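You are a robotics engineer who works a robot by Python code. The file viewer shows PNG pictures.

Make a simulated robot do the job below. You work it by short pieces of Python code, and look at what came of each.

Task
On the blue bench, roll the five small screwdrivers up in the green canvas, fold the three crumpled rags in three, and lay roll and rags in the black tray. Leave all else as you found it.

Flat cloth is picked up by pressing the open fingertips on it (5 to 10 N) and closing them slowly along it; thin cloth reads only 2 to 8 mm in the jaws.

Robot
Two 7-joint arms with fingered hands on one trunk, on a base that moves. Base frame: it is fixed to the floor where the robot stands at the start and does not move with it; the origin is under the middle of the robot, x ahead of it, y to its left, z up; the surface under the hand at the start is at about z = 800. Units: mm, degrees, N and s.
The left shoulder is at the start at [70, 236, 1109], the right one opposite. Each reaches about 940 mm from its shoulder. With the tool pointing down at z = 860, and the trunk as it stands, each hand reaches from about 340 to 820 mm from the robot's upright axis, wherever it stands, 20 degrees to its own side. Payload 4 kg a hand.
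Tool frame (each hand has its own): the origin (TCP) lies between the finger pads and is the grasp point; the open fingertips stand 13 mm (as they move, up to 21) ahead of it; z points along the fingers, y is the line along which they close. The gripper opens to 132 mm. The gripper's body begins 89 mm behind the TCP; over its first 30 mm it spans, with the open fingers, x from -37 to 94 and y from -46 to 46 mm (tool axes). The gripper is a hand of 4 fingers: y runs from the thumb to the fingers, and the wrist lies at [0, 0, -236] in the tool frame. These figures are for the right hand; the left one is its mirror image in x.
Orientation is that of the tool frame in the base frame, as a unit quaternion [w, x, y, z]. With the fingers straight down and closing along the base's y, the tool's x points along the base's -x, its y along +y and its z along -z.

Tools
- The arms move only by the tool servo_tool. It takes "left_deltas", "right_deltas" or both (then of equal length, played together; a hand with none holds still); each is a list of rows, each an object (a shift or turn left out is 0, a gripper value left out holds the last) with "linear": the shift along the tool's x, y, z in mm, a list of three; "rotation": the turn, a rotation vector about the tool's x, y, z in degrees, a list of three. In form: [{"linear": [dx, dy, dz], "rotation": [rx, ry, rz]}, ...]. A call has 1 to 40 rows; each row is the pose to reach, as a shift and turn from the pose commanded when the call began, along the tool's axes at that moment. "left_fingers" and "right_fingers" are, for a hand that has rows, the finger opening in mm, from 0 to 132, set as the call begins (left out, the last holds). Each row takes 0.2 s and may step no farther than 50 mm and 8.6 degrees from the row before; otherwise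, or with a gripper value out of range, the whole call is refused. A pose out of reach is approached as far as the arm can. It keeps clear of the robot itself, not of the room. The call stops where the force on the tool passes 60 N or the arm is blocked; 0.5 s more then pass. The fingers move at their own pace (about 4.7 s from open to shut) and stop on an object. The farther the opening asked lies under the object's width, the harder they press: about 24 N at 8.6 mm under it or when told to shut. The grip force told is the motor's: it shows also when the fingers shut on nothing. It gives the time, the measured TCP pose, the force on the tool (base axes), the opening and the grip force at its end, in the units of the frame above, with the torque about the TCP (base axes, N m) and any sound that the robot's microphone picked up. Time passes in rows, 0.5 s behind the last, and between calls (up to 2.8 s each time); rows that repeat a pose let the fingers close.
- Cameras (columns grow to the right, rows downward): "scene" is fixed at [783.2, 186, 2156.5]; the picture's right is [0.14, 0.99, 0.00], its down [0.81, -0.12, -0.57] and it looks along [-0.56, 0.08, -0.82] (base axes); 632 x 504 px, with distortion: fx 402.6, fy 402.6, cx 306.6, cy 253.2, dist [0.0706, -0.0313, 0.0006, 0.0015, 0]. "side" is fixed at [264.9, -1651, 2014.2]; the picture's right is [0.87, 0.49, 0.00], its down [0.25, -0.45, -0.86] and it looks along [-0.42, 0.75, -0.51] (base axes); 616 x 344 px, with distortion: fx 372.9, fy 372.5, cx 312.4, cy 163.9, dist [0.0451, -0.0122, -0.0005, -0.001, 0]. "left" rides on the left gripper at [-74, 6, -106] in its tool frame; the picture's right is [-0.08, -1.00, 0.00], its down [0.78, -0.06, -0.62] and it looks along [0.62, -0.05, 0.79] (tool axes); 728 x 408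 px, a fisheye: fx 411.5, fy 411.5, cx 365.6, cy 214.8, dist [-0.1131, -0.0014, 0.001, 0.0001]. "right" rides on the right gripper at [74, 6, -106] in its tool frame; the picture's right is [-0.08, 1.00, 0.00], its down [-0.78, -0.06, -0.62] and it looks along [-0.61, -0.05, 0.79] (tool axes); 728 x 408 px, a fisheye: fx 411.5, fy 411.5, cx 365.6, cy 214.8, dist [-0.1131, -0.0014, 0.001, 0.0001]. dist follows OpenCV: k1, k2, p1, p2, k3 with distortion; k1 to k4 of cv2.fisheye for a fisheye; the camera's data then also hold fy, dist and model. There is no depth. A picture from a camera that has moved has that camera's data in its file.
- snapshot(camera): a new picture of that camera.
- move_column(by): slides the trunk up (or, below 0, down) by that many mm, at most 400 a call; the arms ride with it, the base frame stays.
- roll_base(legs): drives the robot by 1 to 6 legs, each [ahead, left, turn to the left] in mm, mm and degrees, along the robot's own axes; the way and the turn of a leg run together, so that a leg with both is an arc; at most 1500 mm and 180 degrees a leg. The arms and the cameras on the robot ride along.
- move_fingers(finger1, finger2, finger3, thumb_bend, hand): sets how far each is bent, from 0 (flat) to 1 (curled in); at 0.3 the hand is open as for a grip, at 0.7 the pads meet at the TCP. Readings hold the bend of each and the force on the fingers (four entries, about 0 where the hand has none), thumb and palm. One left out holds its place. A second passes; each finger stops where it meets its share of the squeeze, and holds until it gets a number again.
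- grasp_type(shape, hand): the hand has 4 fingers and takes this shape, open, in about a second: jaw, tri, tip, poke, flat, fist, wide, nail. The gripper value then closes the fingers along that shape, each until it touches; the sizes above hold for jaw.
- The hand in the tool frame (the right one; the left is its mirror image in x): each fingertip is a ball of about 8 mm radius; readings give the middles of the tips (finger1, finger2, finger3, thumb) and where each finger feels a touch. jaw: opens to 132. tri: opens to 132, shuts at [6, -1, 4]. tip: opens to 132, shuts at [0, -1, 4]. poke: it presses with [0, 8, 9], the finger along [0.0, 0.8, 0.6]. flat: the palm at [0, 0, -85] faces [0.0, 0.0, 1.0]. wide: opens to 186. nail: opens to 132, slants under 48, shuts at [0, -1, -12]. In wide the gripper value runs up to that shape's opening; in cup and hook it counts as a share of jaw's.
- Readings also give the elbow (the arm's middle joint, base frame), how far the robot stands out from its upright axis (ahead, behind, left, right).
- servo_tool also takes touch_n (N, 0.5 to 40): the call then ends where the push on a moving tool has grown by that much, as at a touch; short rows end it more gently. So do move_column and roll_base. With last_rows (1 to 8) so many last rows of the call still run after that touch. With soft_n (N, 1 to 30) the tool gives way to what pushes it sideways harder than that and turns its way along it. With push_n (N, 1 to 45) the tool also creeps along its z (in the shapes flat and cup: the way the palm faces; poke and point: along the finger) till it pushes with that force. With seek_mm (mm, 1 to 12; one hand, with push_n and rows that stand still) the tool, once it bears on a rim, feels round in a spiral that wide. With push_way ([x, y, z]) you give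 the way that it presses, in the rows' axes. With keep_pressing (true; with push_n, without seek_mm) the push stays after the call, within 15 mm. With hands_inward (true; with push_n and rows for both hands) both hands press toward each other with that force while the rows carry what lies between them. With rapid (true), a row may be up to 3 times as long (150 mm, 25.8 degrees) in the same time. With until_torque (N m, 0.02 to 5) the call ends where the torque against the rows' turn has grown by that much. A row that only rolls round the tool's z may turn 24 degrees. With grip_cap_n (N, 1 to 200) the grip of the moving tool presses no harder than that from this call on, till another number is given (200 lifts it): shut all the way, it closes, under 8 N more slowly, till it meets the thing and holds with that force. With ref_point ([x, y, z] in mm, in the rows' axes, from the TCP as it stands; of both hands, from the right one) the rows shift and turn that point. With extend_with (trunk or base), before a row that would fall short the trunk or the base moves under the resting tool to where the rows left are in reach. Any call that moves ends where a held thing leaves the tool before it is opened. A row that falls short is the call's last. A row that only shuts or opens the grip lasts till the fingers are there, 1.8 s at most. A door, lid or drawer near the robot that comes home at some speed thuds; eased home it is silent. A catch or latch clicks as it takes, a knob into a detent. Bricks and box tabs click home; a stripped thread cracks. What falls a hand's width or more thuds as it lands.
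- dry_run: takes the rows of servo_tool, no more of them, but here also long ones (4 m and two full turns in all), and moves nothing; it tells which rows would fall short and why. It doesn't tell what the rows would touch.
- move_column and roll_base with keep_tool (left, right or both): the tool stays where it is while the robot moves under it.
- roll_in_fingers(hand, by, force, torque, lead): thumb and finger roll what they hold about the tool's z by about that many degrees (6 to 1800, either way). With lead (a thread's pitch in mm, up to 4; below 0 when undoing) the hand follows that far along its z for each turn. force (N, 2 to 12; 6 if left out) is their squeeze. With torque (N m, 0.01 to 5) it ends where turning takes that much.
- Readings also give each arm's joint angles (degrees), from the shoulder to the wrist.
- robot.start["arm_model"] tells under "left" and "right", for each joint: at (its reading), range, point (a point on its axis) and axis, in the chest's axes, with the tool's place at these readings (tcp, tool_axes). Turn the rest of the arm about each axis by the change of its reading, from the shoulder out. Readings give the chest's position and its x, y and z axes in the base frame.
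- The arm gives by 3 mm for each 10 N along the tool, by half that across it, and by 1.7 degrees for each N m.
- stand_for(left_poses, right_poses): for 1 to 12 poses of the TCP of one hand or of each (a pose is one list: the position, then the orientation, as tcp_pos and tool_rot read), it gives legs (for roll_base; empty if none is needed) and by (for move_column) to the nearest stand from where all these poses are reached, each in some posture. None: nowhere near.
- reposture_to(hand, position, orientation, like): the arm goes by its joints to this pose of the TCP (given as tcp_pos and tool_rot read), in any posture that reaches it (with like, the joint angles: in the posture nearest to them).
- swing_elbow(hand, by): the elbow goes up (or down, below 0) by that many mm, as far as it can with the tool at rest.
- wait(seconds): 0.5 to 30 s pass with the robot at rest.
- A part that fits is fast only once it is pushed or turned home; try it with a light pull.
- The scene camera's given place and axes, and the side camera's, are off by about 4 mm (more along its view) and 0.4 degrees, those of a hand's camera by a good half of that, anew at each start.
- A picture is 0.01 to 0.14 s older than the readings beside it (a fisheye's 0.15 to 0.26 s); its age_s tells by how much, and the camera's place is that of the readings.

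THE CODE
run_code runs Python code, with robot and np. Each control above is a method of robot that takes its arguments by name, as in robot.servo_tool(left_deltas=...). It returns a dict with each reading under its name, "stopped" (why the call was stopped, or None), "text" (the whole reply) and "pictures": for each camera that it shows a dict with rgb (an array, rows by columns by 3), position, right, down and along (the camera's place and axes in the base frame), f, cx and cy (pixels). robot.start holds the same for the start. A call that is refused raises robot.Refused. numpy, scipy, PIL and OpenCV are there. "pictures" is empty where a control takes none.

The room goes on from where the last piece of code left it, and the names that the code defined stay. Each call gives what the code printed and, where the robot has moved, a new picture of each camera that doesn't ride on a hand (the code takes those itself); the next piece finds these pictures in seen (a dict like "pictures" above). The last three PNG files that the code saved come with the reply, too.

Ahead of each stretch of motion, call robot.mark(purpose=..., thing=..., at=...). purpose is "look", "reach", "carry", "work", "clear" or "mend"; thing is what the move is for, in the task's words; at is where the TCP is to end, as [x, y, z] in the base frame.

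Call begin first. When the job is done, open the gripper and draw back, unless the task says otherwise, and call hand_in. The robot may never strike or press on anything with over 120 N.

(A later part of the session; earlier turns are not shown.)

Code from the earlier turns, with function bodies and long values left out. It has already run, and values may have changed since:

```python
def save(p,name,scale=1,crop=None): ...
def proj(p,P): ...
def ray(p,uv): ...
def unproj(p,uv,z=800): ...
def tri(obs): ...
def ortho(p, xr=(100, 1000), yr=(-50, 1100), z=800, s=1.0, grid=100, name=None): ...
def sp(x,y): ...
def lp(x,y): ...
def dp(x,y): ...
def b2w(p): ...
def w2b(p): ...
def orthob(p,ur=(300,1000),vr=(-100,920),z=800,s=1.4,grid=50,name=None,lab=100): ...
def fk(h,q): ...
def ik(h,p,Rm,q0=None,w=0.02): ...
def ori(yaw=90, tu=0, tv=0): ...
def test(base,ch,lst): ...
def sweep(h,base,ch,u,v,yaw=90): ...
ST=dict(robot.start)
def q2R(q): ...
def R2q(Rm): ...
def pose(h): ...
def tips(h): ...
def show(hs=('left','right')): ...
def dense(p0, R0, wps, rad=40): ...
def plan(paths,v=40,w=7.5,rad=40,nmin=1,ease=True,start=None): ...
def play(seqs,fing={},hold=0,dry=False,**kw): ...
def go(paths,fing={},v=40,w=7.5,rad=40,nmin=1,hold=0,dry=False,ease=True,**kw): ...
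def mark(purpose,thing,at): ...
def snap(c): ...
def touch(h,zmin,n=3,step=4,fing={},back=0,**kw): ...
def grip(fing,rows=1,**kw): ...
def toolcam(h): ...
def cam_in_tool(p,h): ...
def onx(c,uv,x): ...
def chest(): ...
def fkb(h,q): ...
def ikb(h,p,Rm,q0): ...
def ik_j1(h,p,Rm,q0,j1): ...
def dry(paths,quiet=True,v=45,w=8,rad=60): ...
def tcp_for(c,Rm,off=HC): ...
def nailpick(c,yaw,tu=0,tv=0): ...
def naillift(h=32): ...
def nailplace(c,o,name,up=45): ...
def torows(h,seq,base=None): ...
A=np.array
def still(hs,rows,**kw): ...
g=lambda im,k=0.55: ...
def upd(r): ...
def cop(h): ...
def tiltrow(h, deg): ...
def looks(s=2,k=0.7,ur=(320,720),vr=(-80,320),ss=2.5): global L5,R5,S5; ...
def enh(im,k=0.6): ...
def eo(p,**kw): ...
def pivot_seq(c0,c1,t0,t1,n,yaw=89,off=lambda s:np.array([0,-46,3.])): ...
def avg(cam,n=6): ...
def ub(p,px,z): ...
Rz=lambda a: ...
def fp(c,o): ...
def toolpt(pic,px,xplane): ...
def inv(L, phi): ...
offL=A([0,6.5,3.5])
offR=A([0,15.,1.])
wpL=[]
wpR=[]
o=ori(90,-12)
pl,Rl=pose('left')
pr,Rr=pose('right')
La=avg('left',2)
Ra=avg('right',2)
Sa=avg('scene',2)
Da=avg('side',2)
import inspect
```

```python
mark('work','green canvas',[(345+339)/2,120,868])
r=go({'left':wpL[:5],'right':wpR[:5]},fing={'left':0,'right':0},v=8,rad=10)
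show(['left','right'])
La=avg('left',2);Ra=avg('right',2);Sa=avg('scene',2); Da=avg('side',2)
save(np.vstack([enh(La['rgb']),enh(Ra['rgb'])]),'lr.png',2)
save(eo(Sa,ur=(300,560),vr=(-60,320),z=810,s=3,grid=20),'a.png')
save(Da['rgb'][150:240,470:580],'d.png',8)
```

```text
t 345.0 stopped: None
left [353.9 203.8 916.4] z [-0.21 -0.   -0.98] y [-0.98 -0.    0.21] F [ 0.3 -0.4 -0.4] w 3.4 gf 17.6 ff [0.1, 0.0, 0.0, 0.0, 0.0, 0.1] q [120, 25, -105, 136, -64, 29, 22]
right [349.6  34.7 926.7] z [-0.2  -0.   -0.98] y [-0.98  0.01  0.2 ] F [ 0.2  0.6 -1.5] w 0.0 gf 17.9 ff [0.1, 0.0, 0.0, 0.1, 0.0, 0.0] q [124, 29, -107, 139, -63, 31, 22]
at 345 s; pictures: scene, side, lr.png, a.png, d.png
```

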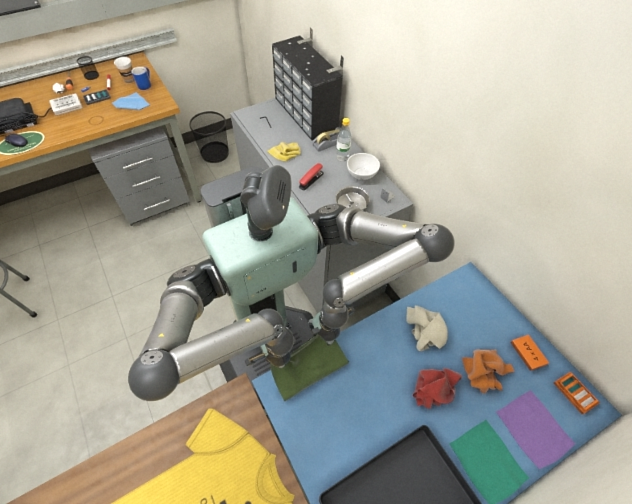

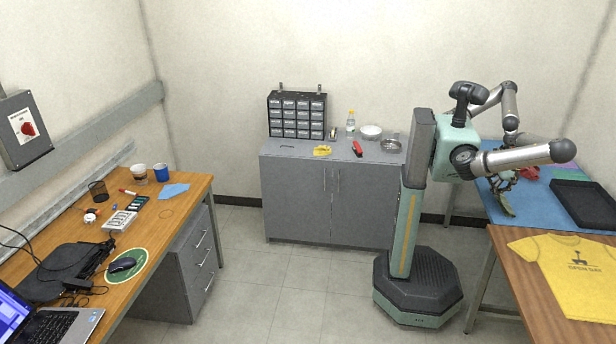

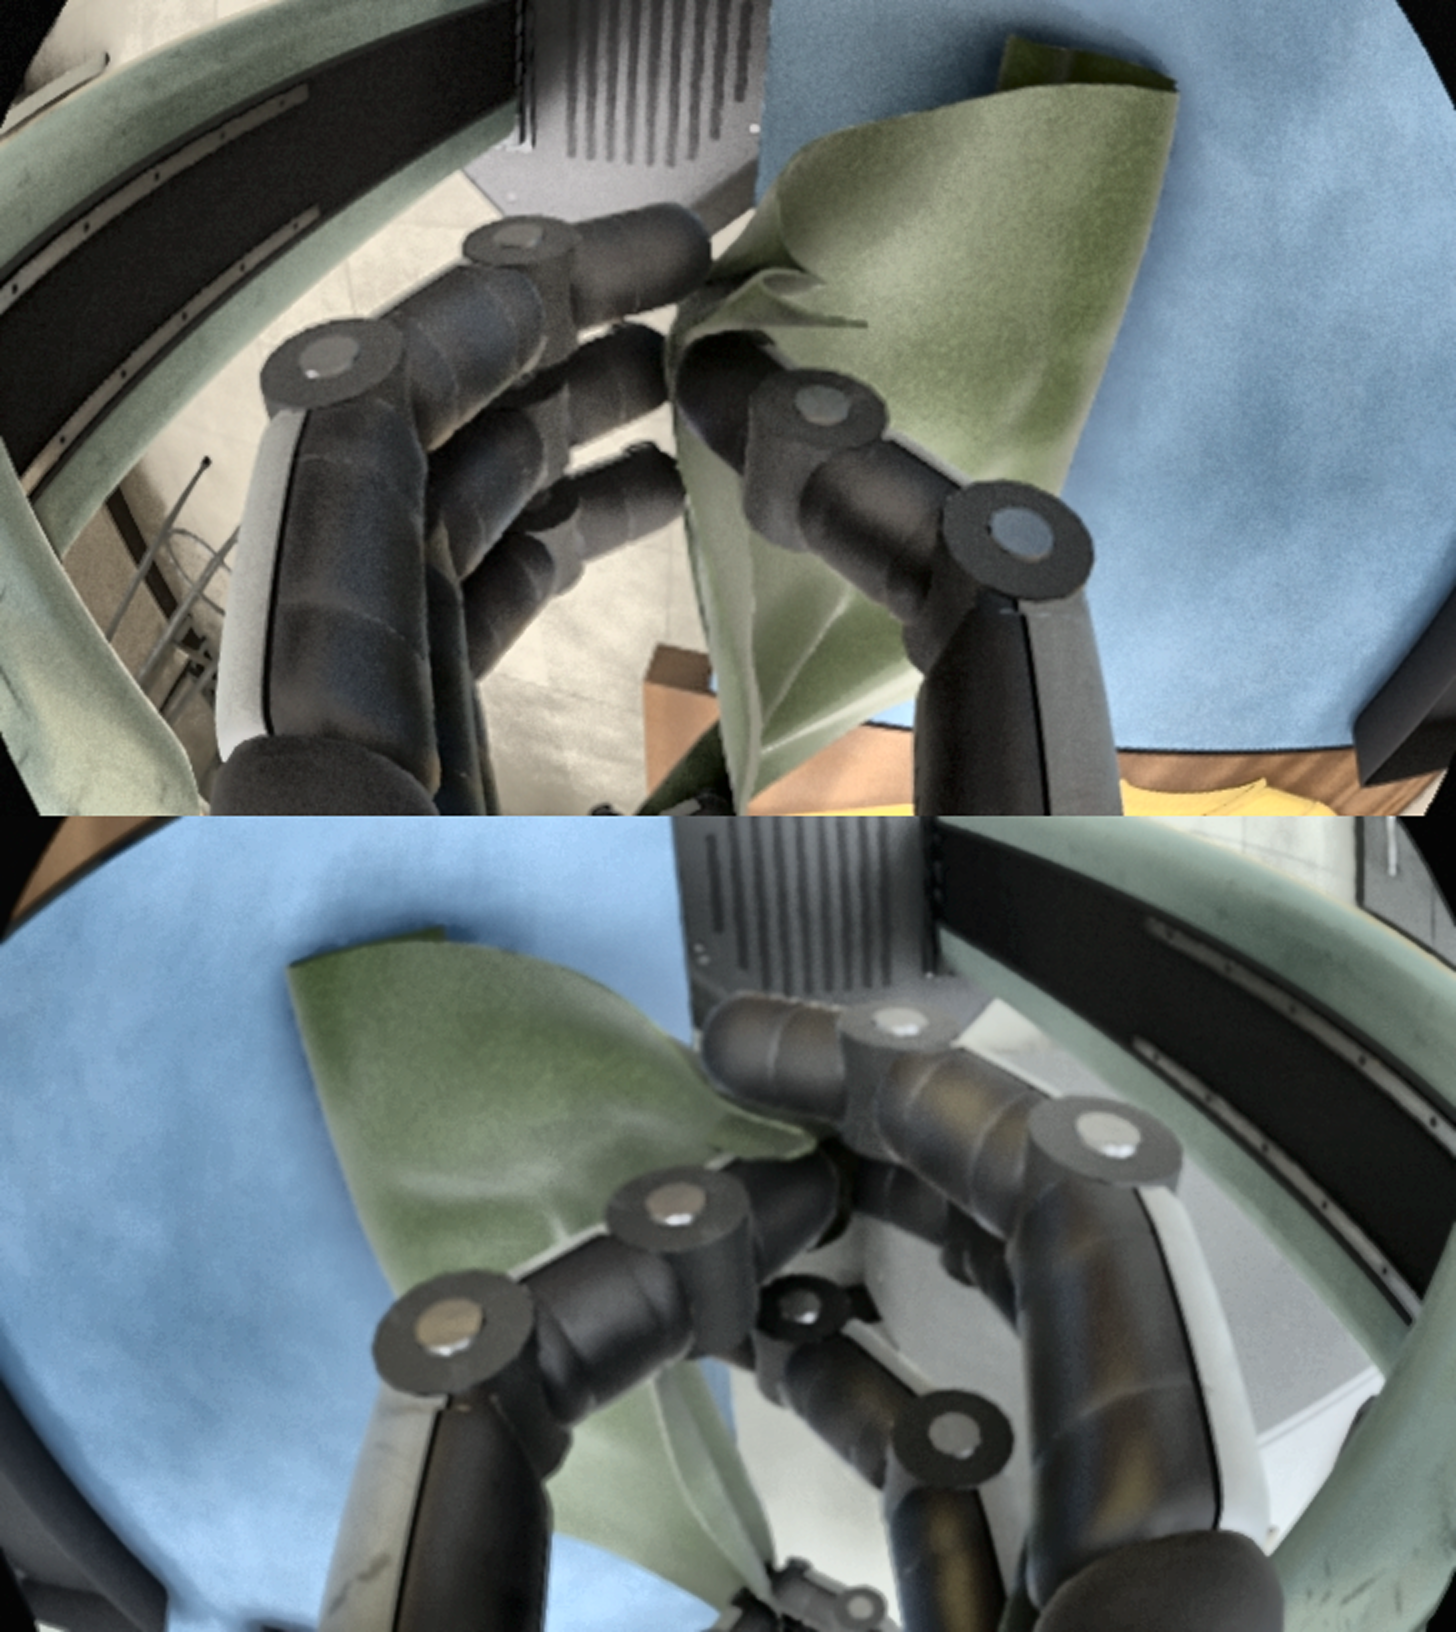

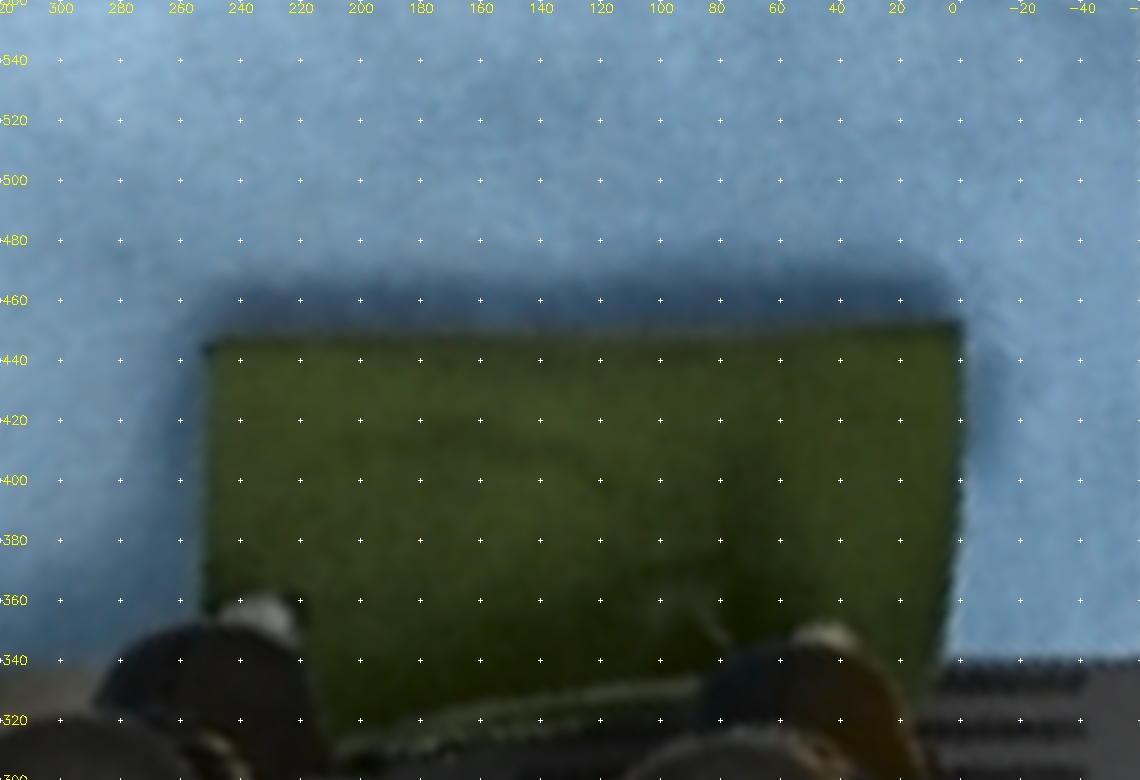

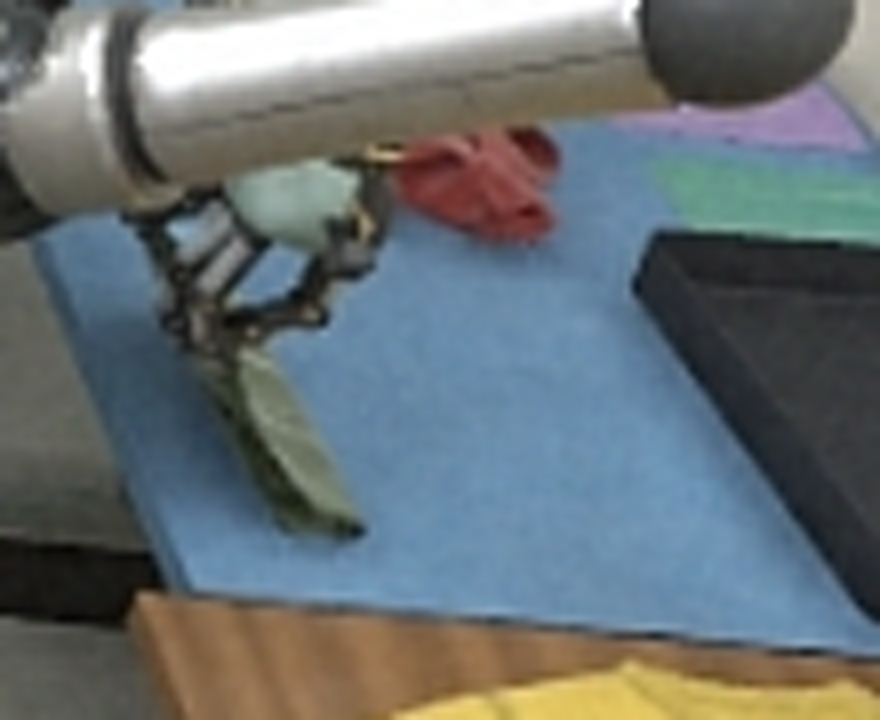

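```python
r=go({'left':wpL[5:],'right':wpR[5:]},fing={'left':0,'right':0},v=10,rad=10)
show(['left','right'])
La=avg('left',2);Ra=avg('right',2);Sa=avg('scene',2); Da=avg('side',2)
save(np.vstack([enh(La['rgb']),enh(Ra['rgb'])]),'lr.png',2)
save(eo(Sa,ur=(300,560),vr=(-60,320),z=810,s=3,grid=20),'a.png')
save(Da['rgb'][150:240,470:580],'d.png',8)
```

```text
t 347.0 stopped: None
left [345.  203.  866.8] z [-0.21 -0.   -0.98] y [-0.98 -0.    0.21] F [-0.2  0.6 -0.1] w 3.4 gf 17.7 ff [0.0, 0.0, 0.0, 0.1, 0.0, 0.1] q [114, 22, -109, 136, -63, 20, 23]
right [338.5  36.5 870.2] z [-0.21 -0.   -0.98] y [-0.98  0.    0.21] F [-0.2  0.4 -1.6] w 0.0 gf 17.7 ff [0.1, 0.1, 0.0, 0.0, 0.0, 0.0] q [118, 26, -112, 140, -61, 20, 23]
at 348 s; pictures: scene, side, lr.png, a.png, d.png
```

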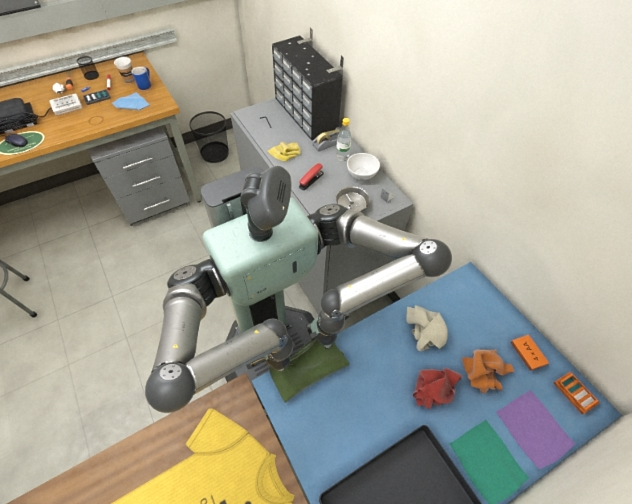

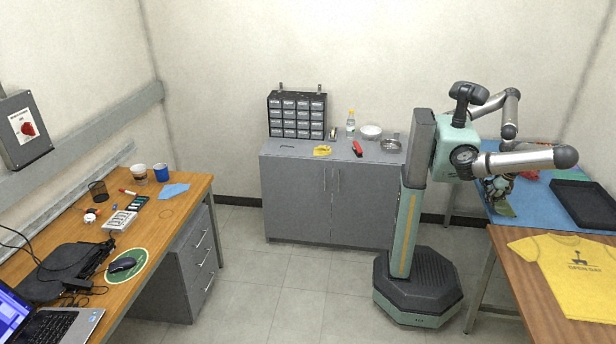

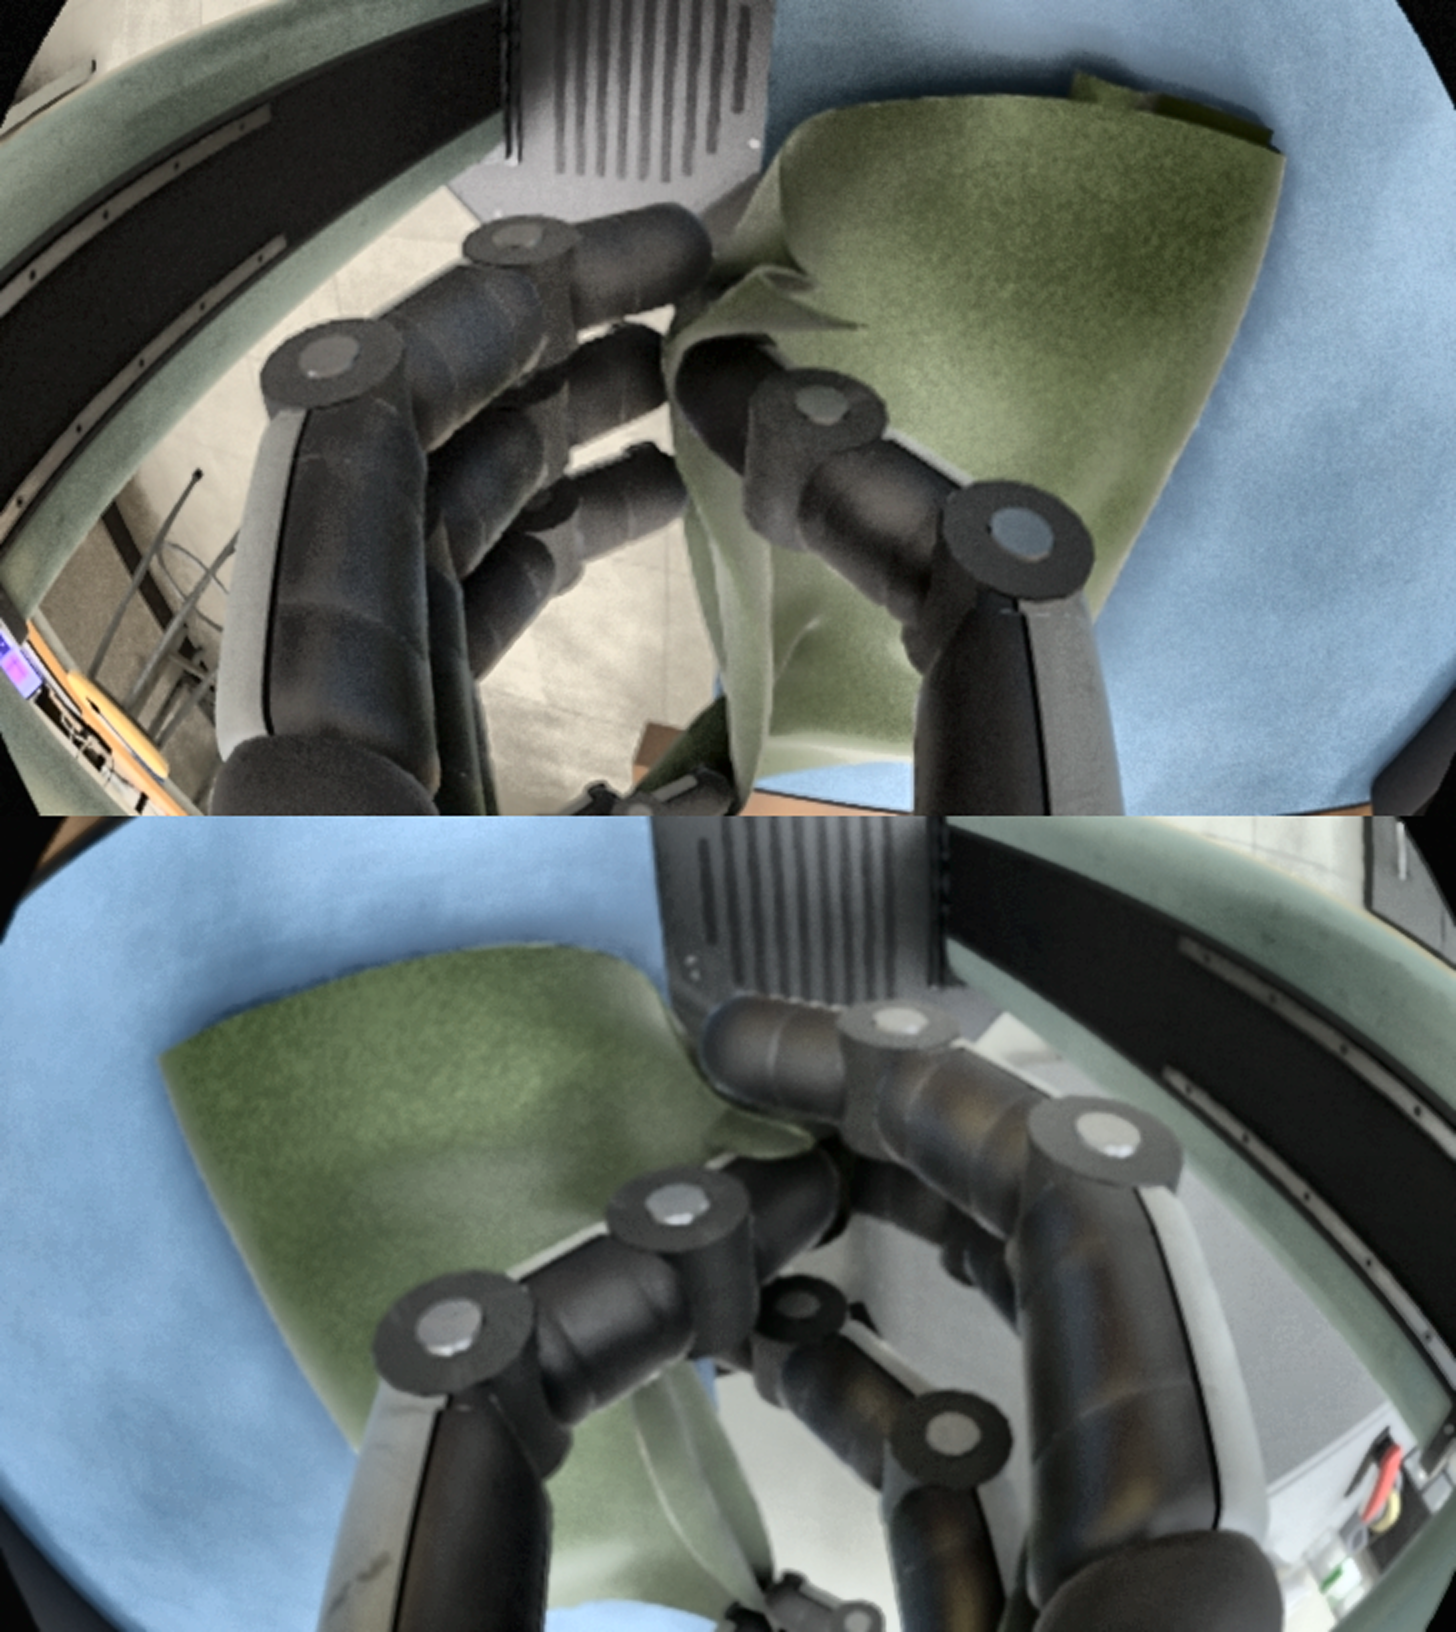

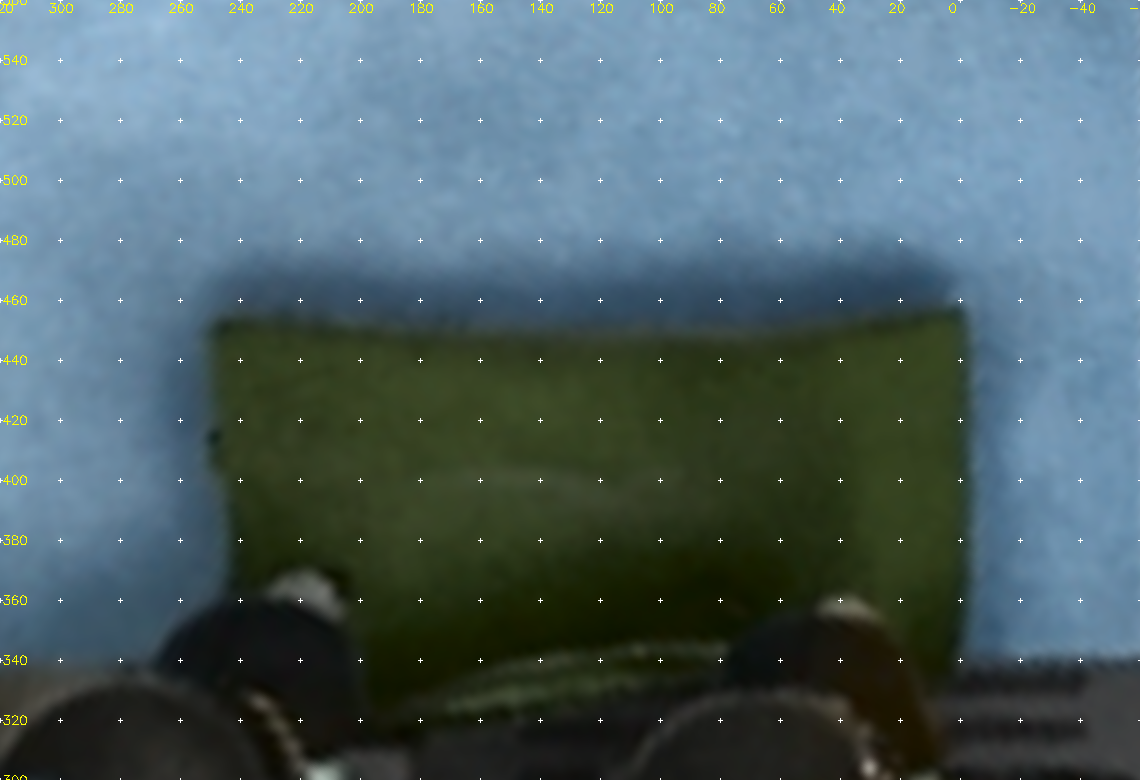

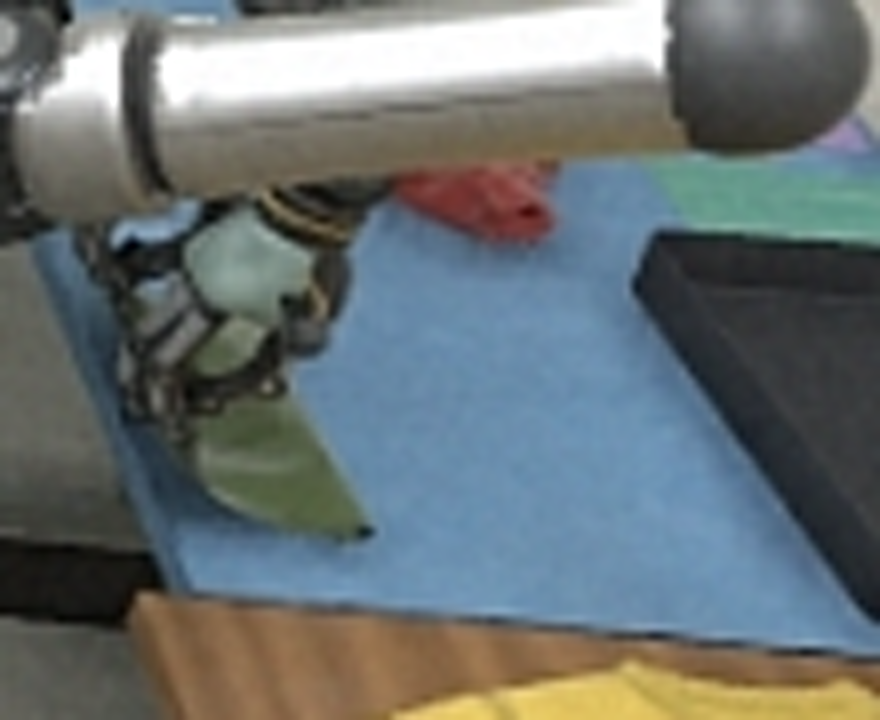

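```python
pl=[(A([326,203,850]),ori(90,-20))]; pr=[(A([316,36,850]),ori(90,-22))]
print(dry({'left':pl,'right':pr}))
print(chest())
save(eo(La,ur=(300,500),vr=(60,300),z=815,s=4,grid=20),'a.png')
save(eo(Ra,ur=(300,500),vr=(-40,200),z=815,s=4,grid=20),'b.png')
print(ST.keys())
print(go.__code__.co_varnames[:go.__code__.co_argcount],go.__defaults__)
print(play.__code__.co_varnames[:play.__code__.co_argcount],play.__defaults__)
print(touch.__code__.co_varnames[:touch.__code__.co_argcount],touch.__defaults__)
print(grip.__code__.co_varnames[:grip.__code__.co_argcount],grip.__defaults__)
```

```text
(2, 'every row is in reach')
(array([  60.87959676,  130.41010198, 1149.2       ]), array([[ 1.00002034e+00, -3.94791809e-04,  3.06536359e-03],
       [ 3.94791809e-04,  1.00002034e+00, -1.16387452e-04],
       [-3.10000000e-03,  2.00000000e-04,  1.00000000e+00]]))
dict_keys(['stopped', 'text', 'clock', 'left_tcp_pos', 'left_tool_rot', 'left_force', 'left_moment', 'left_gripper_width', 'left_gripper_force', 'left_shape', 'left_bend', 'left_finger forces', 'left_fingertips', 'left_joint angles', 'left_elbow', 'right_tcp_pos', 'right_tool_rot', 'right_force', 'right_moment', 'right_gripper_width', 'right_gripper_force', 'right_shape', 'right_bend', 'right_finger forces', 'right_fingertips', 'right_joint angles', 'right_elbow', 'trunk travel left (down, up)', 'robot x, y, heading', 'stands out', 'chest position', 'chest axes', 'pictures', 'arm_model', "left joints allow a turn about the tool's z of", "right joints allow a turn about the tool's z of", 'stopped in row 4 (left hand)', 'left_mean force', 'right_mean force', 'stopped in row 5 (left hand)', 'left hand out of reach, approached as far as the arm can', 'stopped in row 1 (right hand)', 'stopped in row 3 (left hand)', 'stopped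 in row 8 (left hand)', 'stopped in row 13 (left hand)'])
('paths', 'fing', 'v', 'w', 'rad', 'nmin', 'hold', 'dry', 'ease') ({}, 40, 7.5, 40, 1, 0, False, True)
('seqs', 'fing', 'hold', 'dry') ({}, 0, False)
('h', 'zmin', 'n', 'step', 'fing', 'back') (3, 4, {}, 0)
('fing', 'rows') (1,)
at 351 s; pictures: scene, side, a.png, b.png
```

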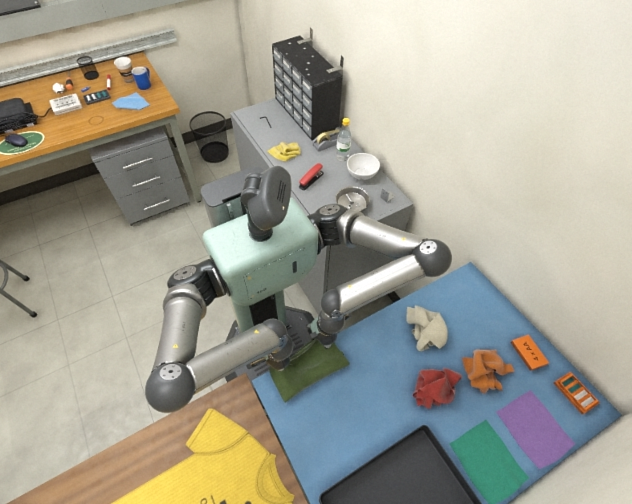

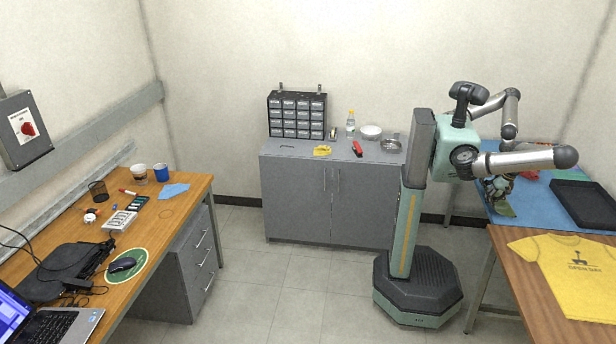

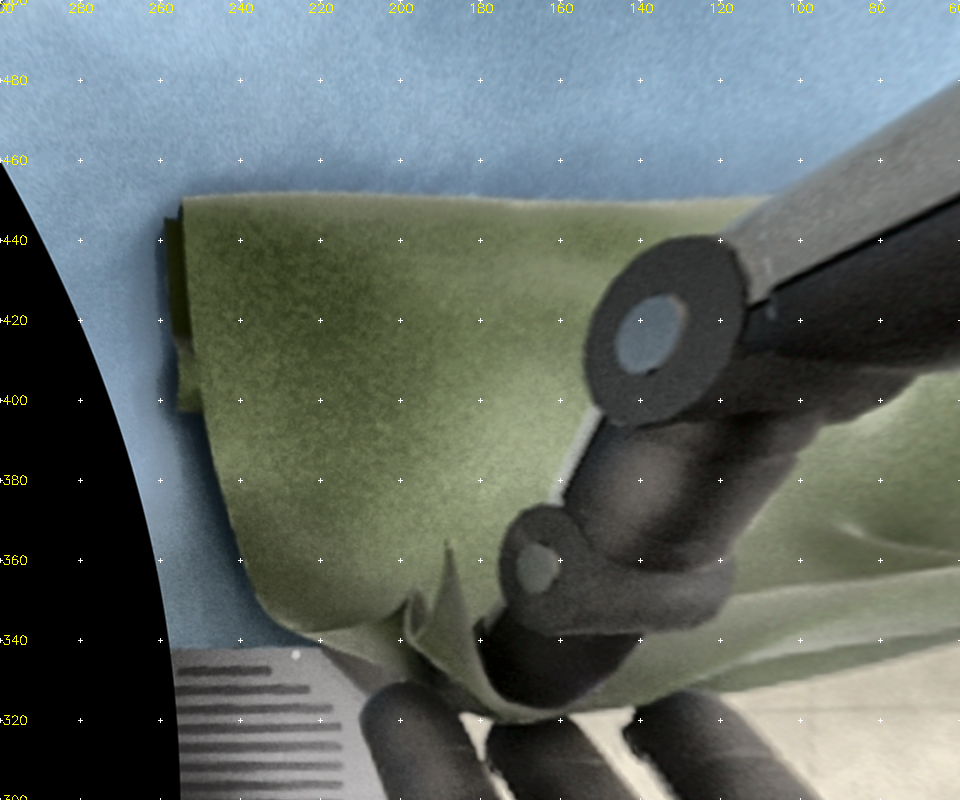

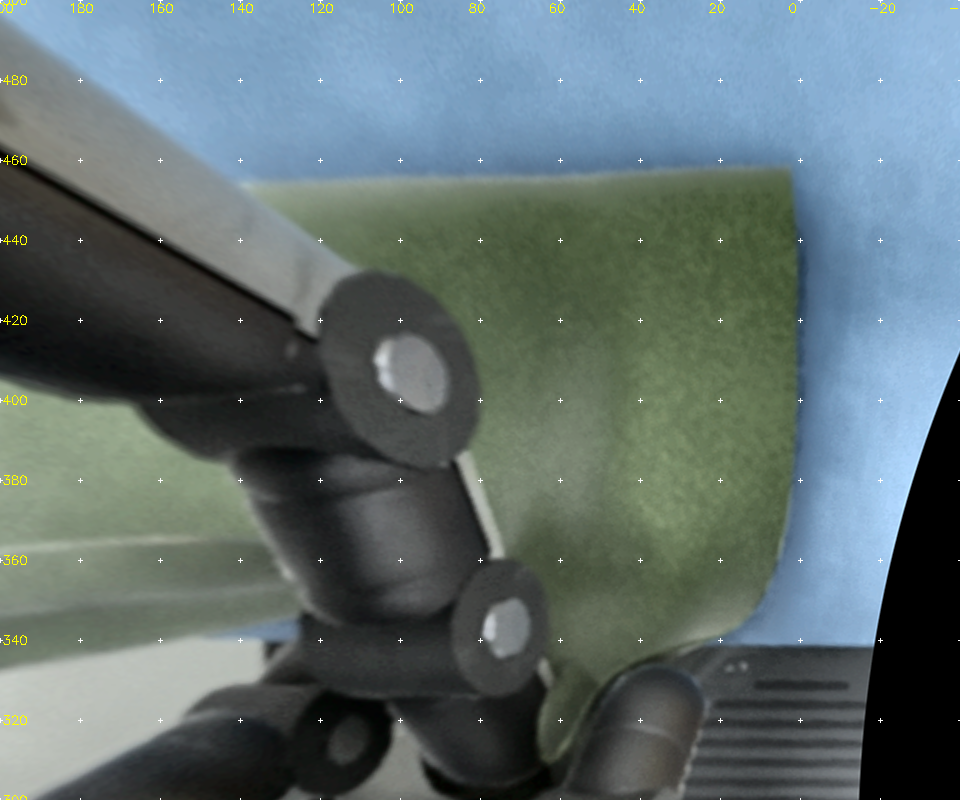

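```python
r=go({'left':pl,'right':pr},fing={'left':0,'right':0},v=9,rad=10)
show(['left','right'])
mark('clear','green canvas',[330,120,900])
r=go({'left':[(A([320,203,853]),ori(90,-20))],'right':[(A([310,36,853]),ori(90,-22))]},fing={'left':30,'right':30},v=3,hold=2)
show(['left','right'])
La=avg('left',1);Ra=avg('right',1)
save(np.vstack([enh(La['rgb']),enh(Ra['rgb'])]),'lr.png',2)
```

```text
t 353.8 stopped: None
left [326.  202.6 850.2] z [-0.34 -0.   -0.94] y [-0.94 -0.    0.34] F [-0.2  0.3  0.6] w 3.0 gf 18.1 ff [0.0, 0.0, 0.1, 0.1, 0.0, 0.0] q [111, 22, -112, 134, -61, 23, 20]
right [315.7  36.3 849.7] z [-0.37  0.   -0.93] y [-0.93 -0.    0.37] F [ 0.4  0.5 -1.8] w 0.0 gf 17.9 ff [0.0, 0.0, 0.1, 0.0, 0.0, 0.1] q [112, 26, -115, 136, -59, 24, 18]
t 355.1 stopped: None
left [319.8 203.7 853.3] z [-0.34  0.01 -0.94] y [-0.94  0.    0.34] F [ 0.1  0.4 -0.1] w 29.6 gf 0.1 ff [0.0, 0.0, 0.0, 0.0, 0.0, 0.0] q [111, 22, -111, 134, -61, 24, 21]
right [311.   35.6 853.2] z [-0.38 -0.   -0.93] y [-0.93 -0.    0.38] F [ 0.2  0.3 -1.6] w 30.0 gf 0.1 ff [0.0, 0.0, 0.1, 0.0, 0.0, 0.0] q [113, 26, -115, 137, -58, 25, 19]
at 355 s; pictures: scene, side, lr.png
```

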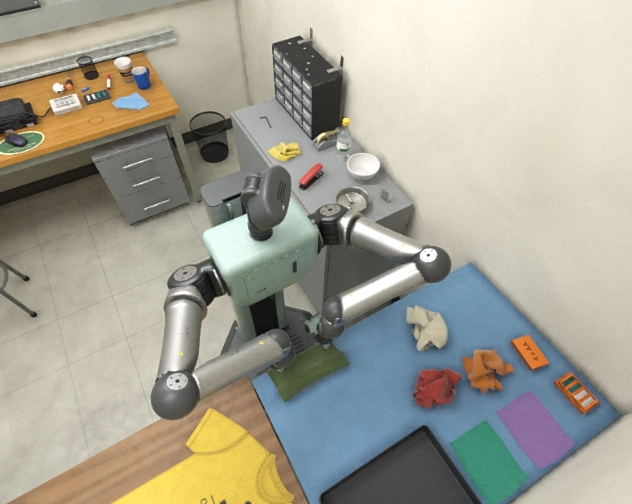

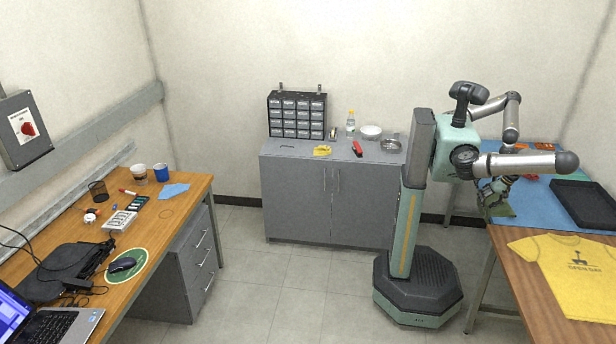

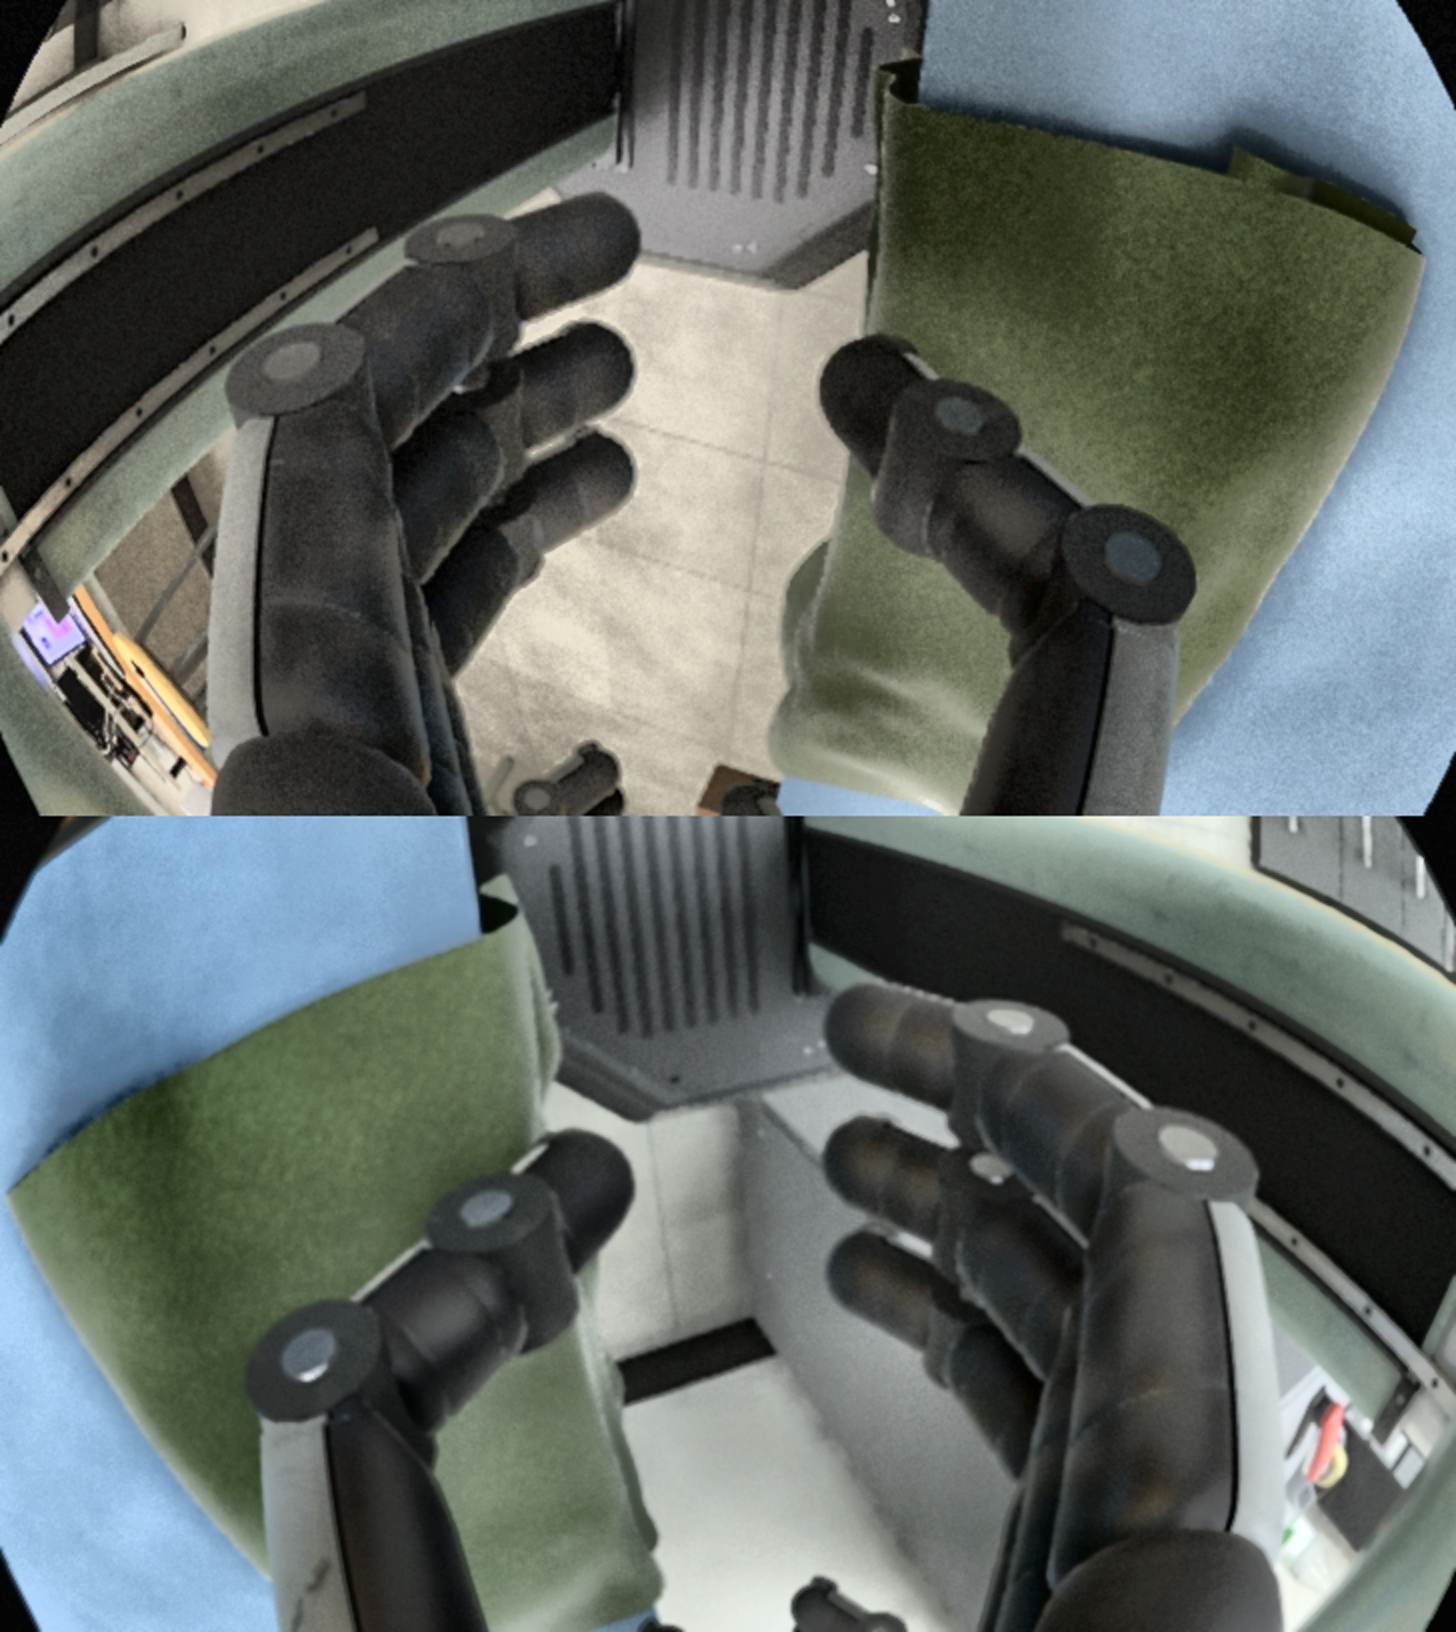

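```python
pl=[(A([380,260,875]),ori(90,-10,-12)),(A([470,335,858]),ori(90,0,-25))]
pr=[(A([370,80,880]),ori(90,-10)),(A([425,121,858]),ori(90,0))]
print(dry({'left':pl,'right':pr}))
mark('reach','green canvas roll',[425,121,816])
r=go({'left':pl,'right':pr},fing={'left':100,'right':70},v=22,rad=30)
show(['left','right'])
La=avg('left',2);Ra=avg('right',2);Sa=avg('scene',2)
save(np.vstack([enh(La['rgb']),enh(Ra['rgb'])]),'lr.png',2)
save(eo(Ra,ur=(320,500),vr=(-20,260),z=812,s=4,grid=20),'b.png')
print(tips('right'))
```

```text
(5, 'every row is in reach')
t 359.3 stopped: None
left [469.4 335.9 857.1] z [-0.   -0.43 -0.9 ] y [-1.   -0.    0.01] F [ 0.5  0.7 -0.9] w 98.4 gf 0.0 ff [0.0, 0.0, 0.0, 0.0, 0.1, 0.0] q [114, 67, -120, 128, -56, 15, -28]
right [424.8 121.3 858.2] z [ 0. -0. -1.] y [-1.  0. -0.] F [-0.1  0.5 -1.3] w 68.8 gf 0.1 ff [0.0, 0.0, 0.0, 0.0, 0.0, 0.0] q [117, 10, -112, 124, -61, 13, 23]
[[381.40753538  98.56453893 853.27461593]
 [381.81247629 121.3644619  853.57384129]
 [383.31748332 144.05532755 852.97420013]
 [469.20810333 120.36637907 854.73064959]]
at 359 s; pictures: scene, side, lr.png, b.png
```

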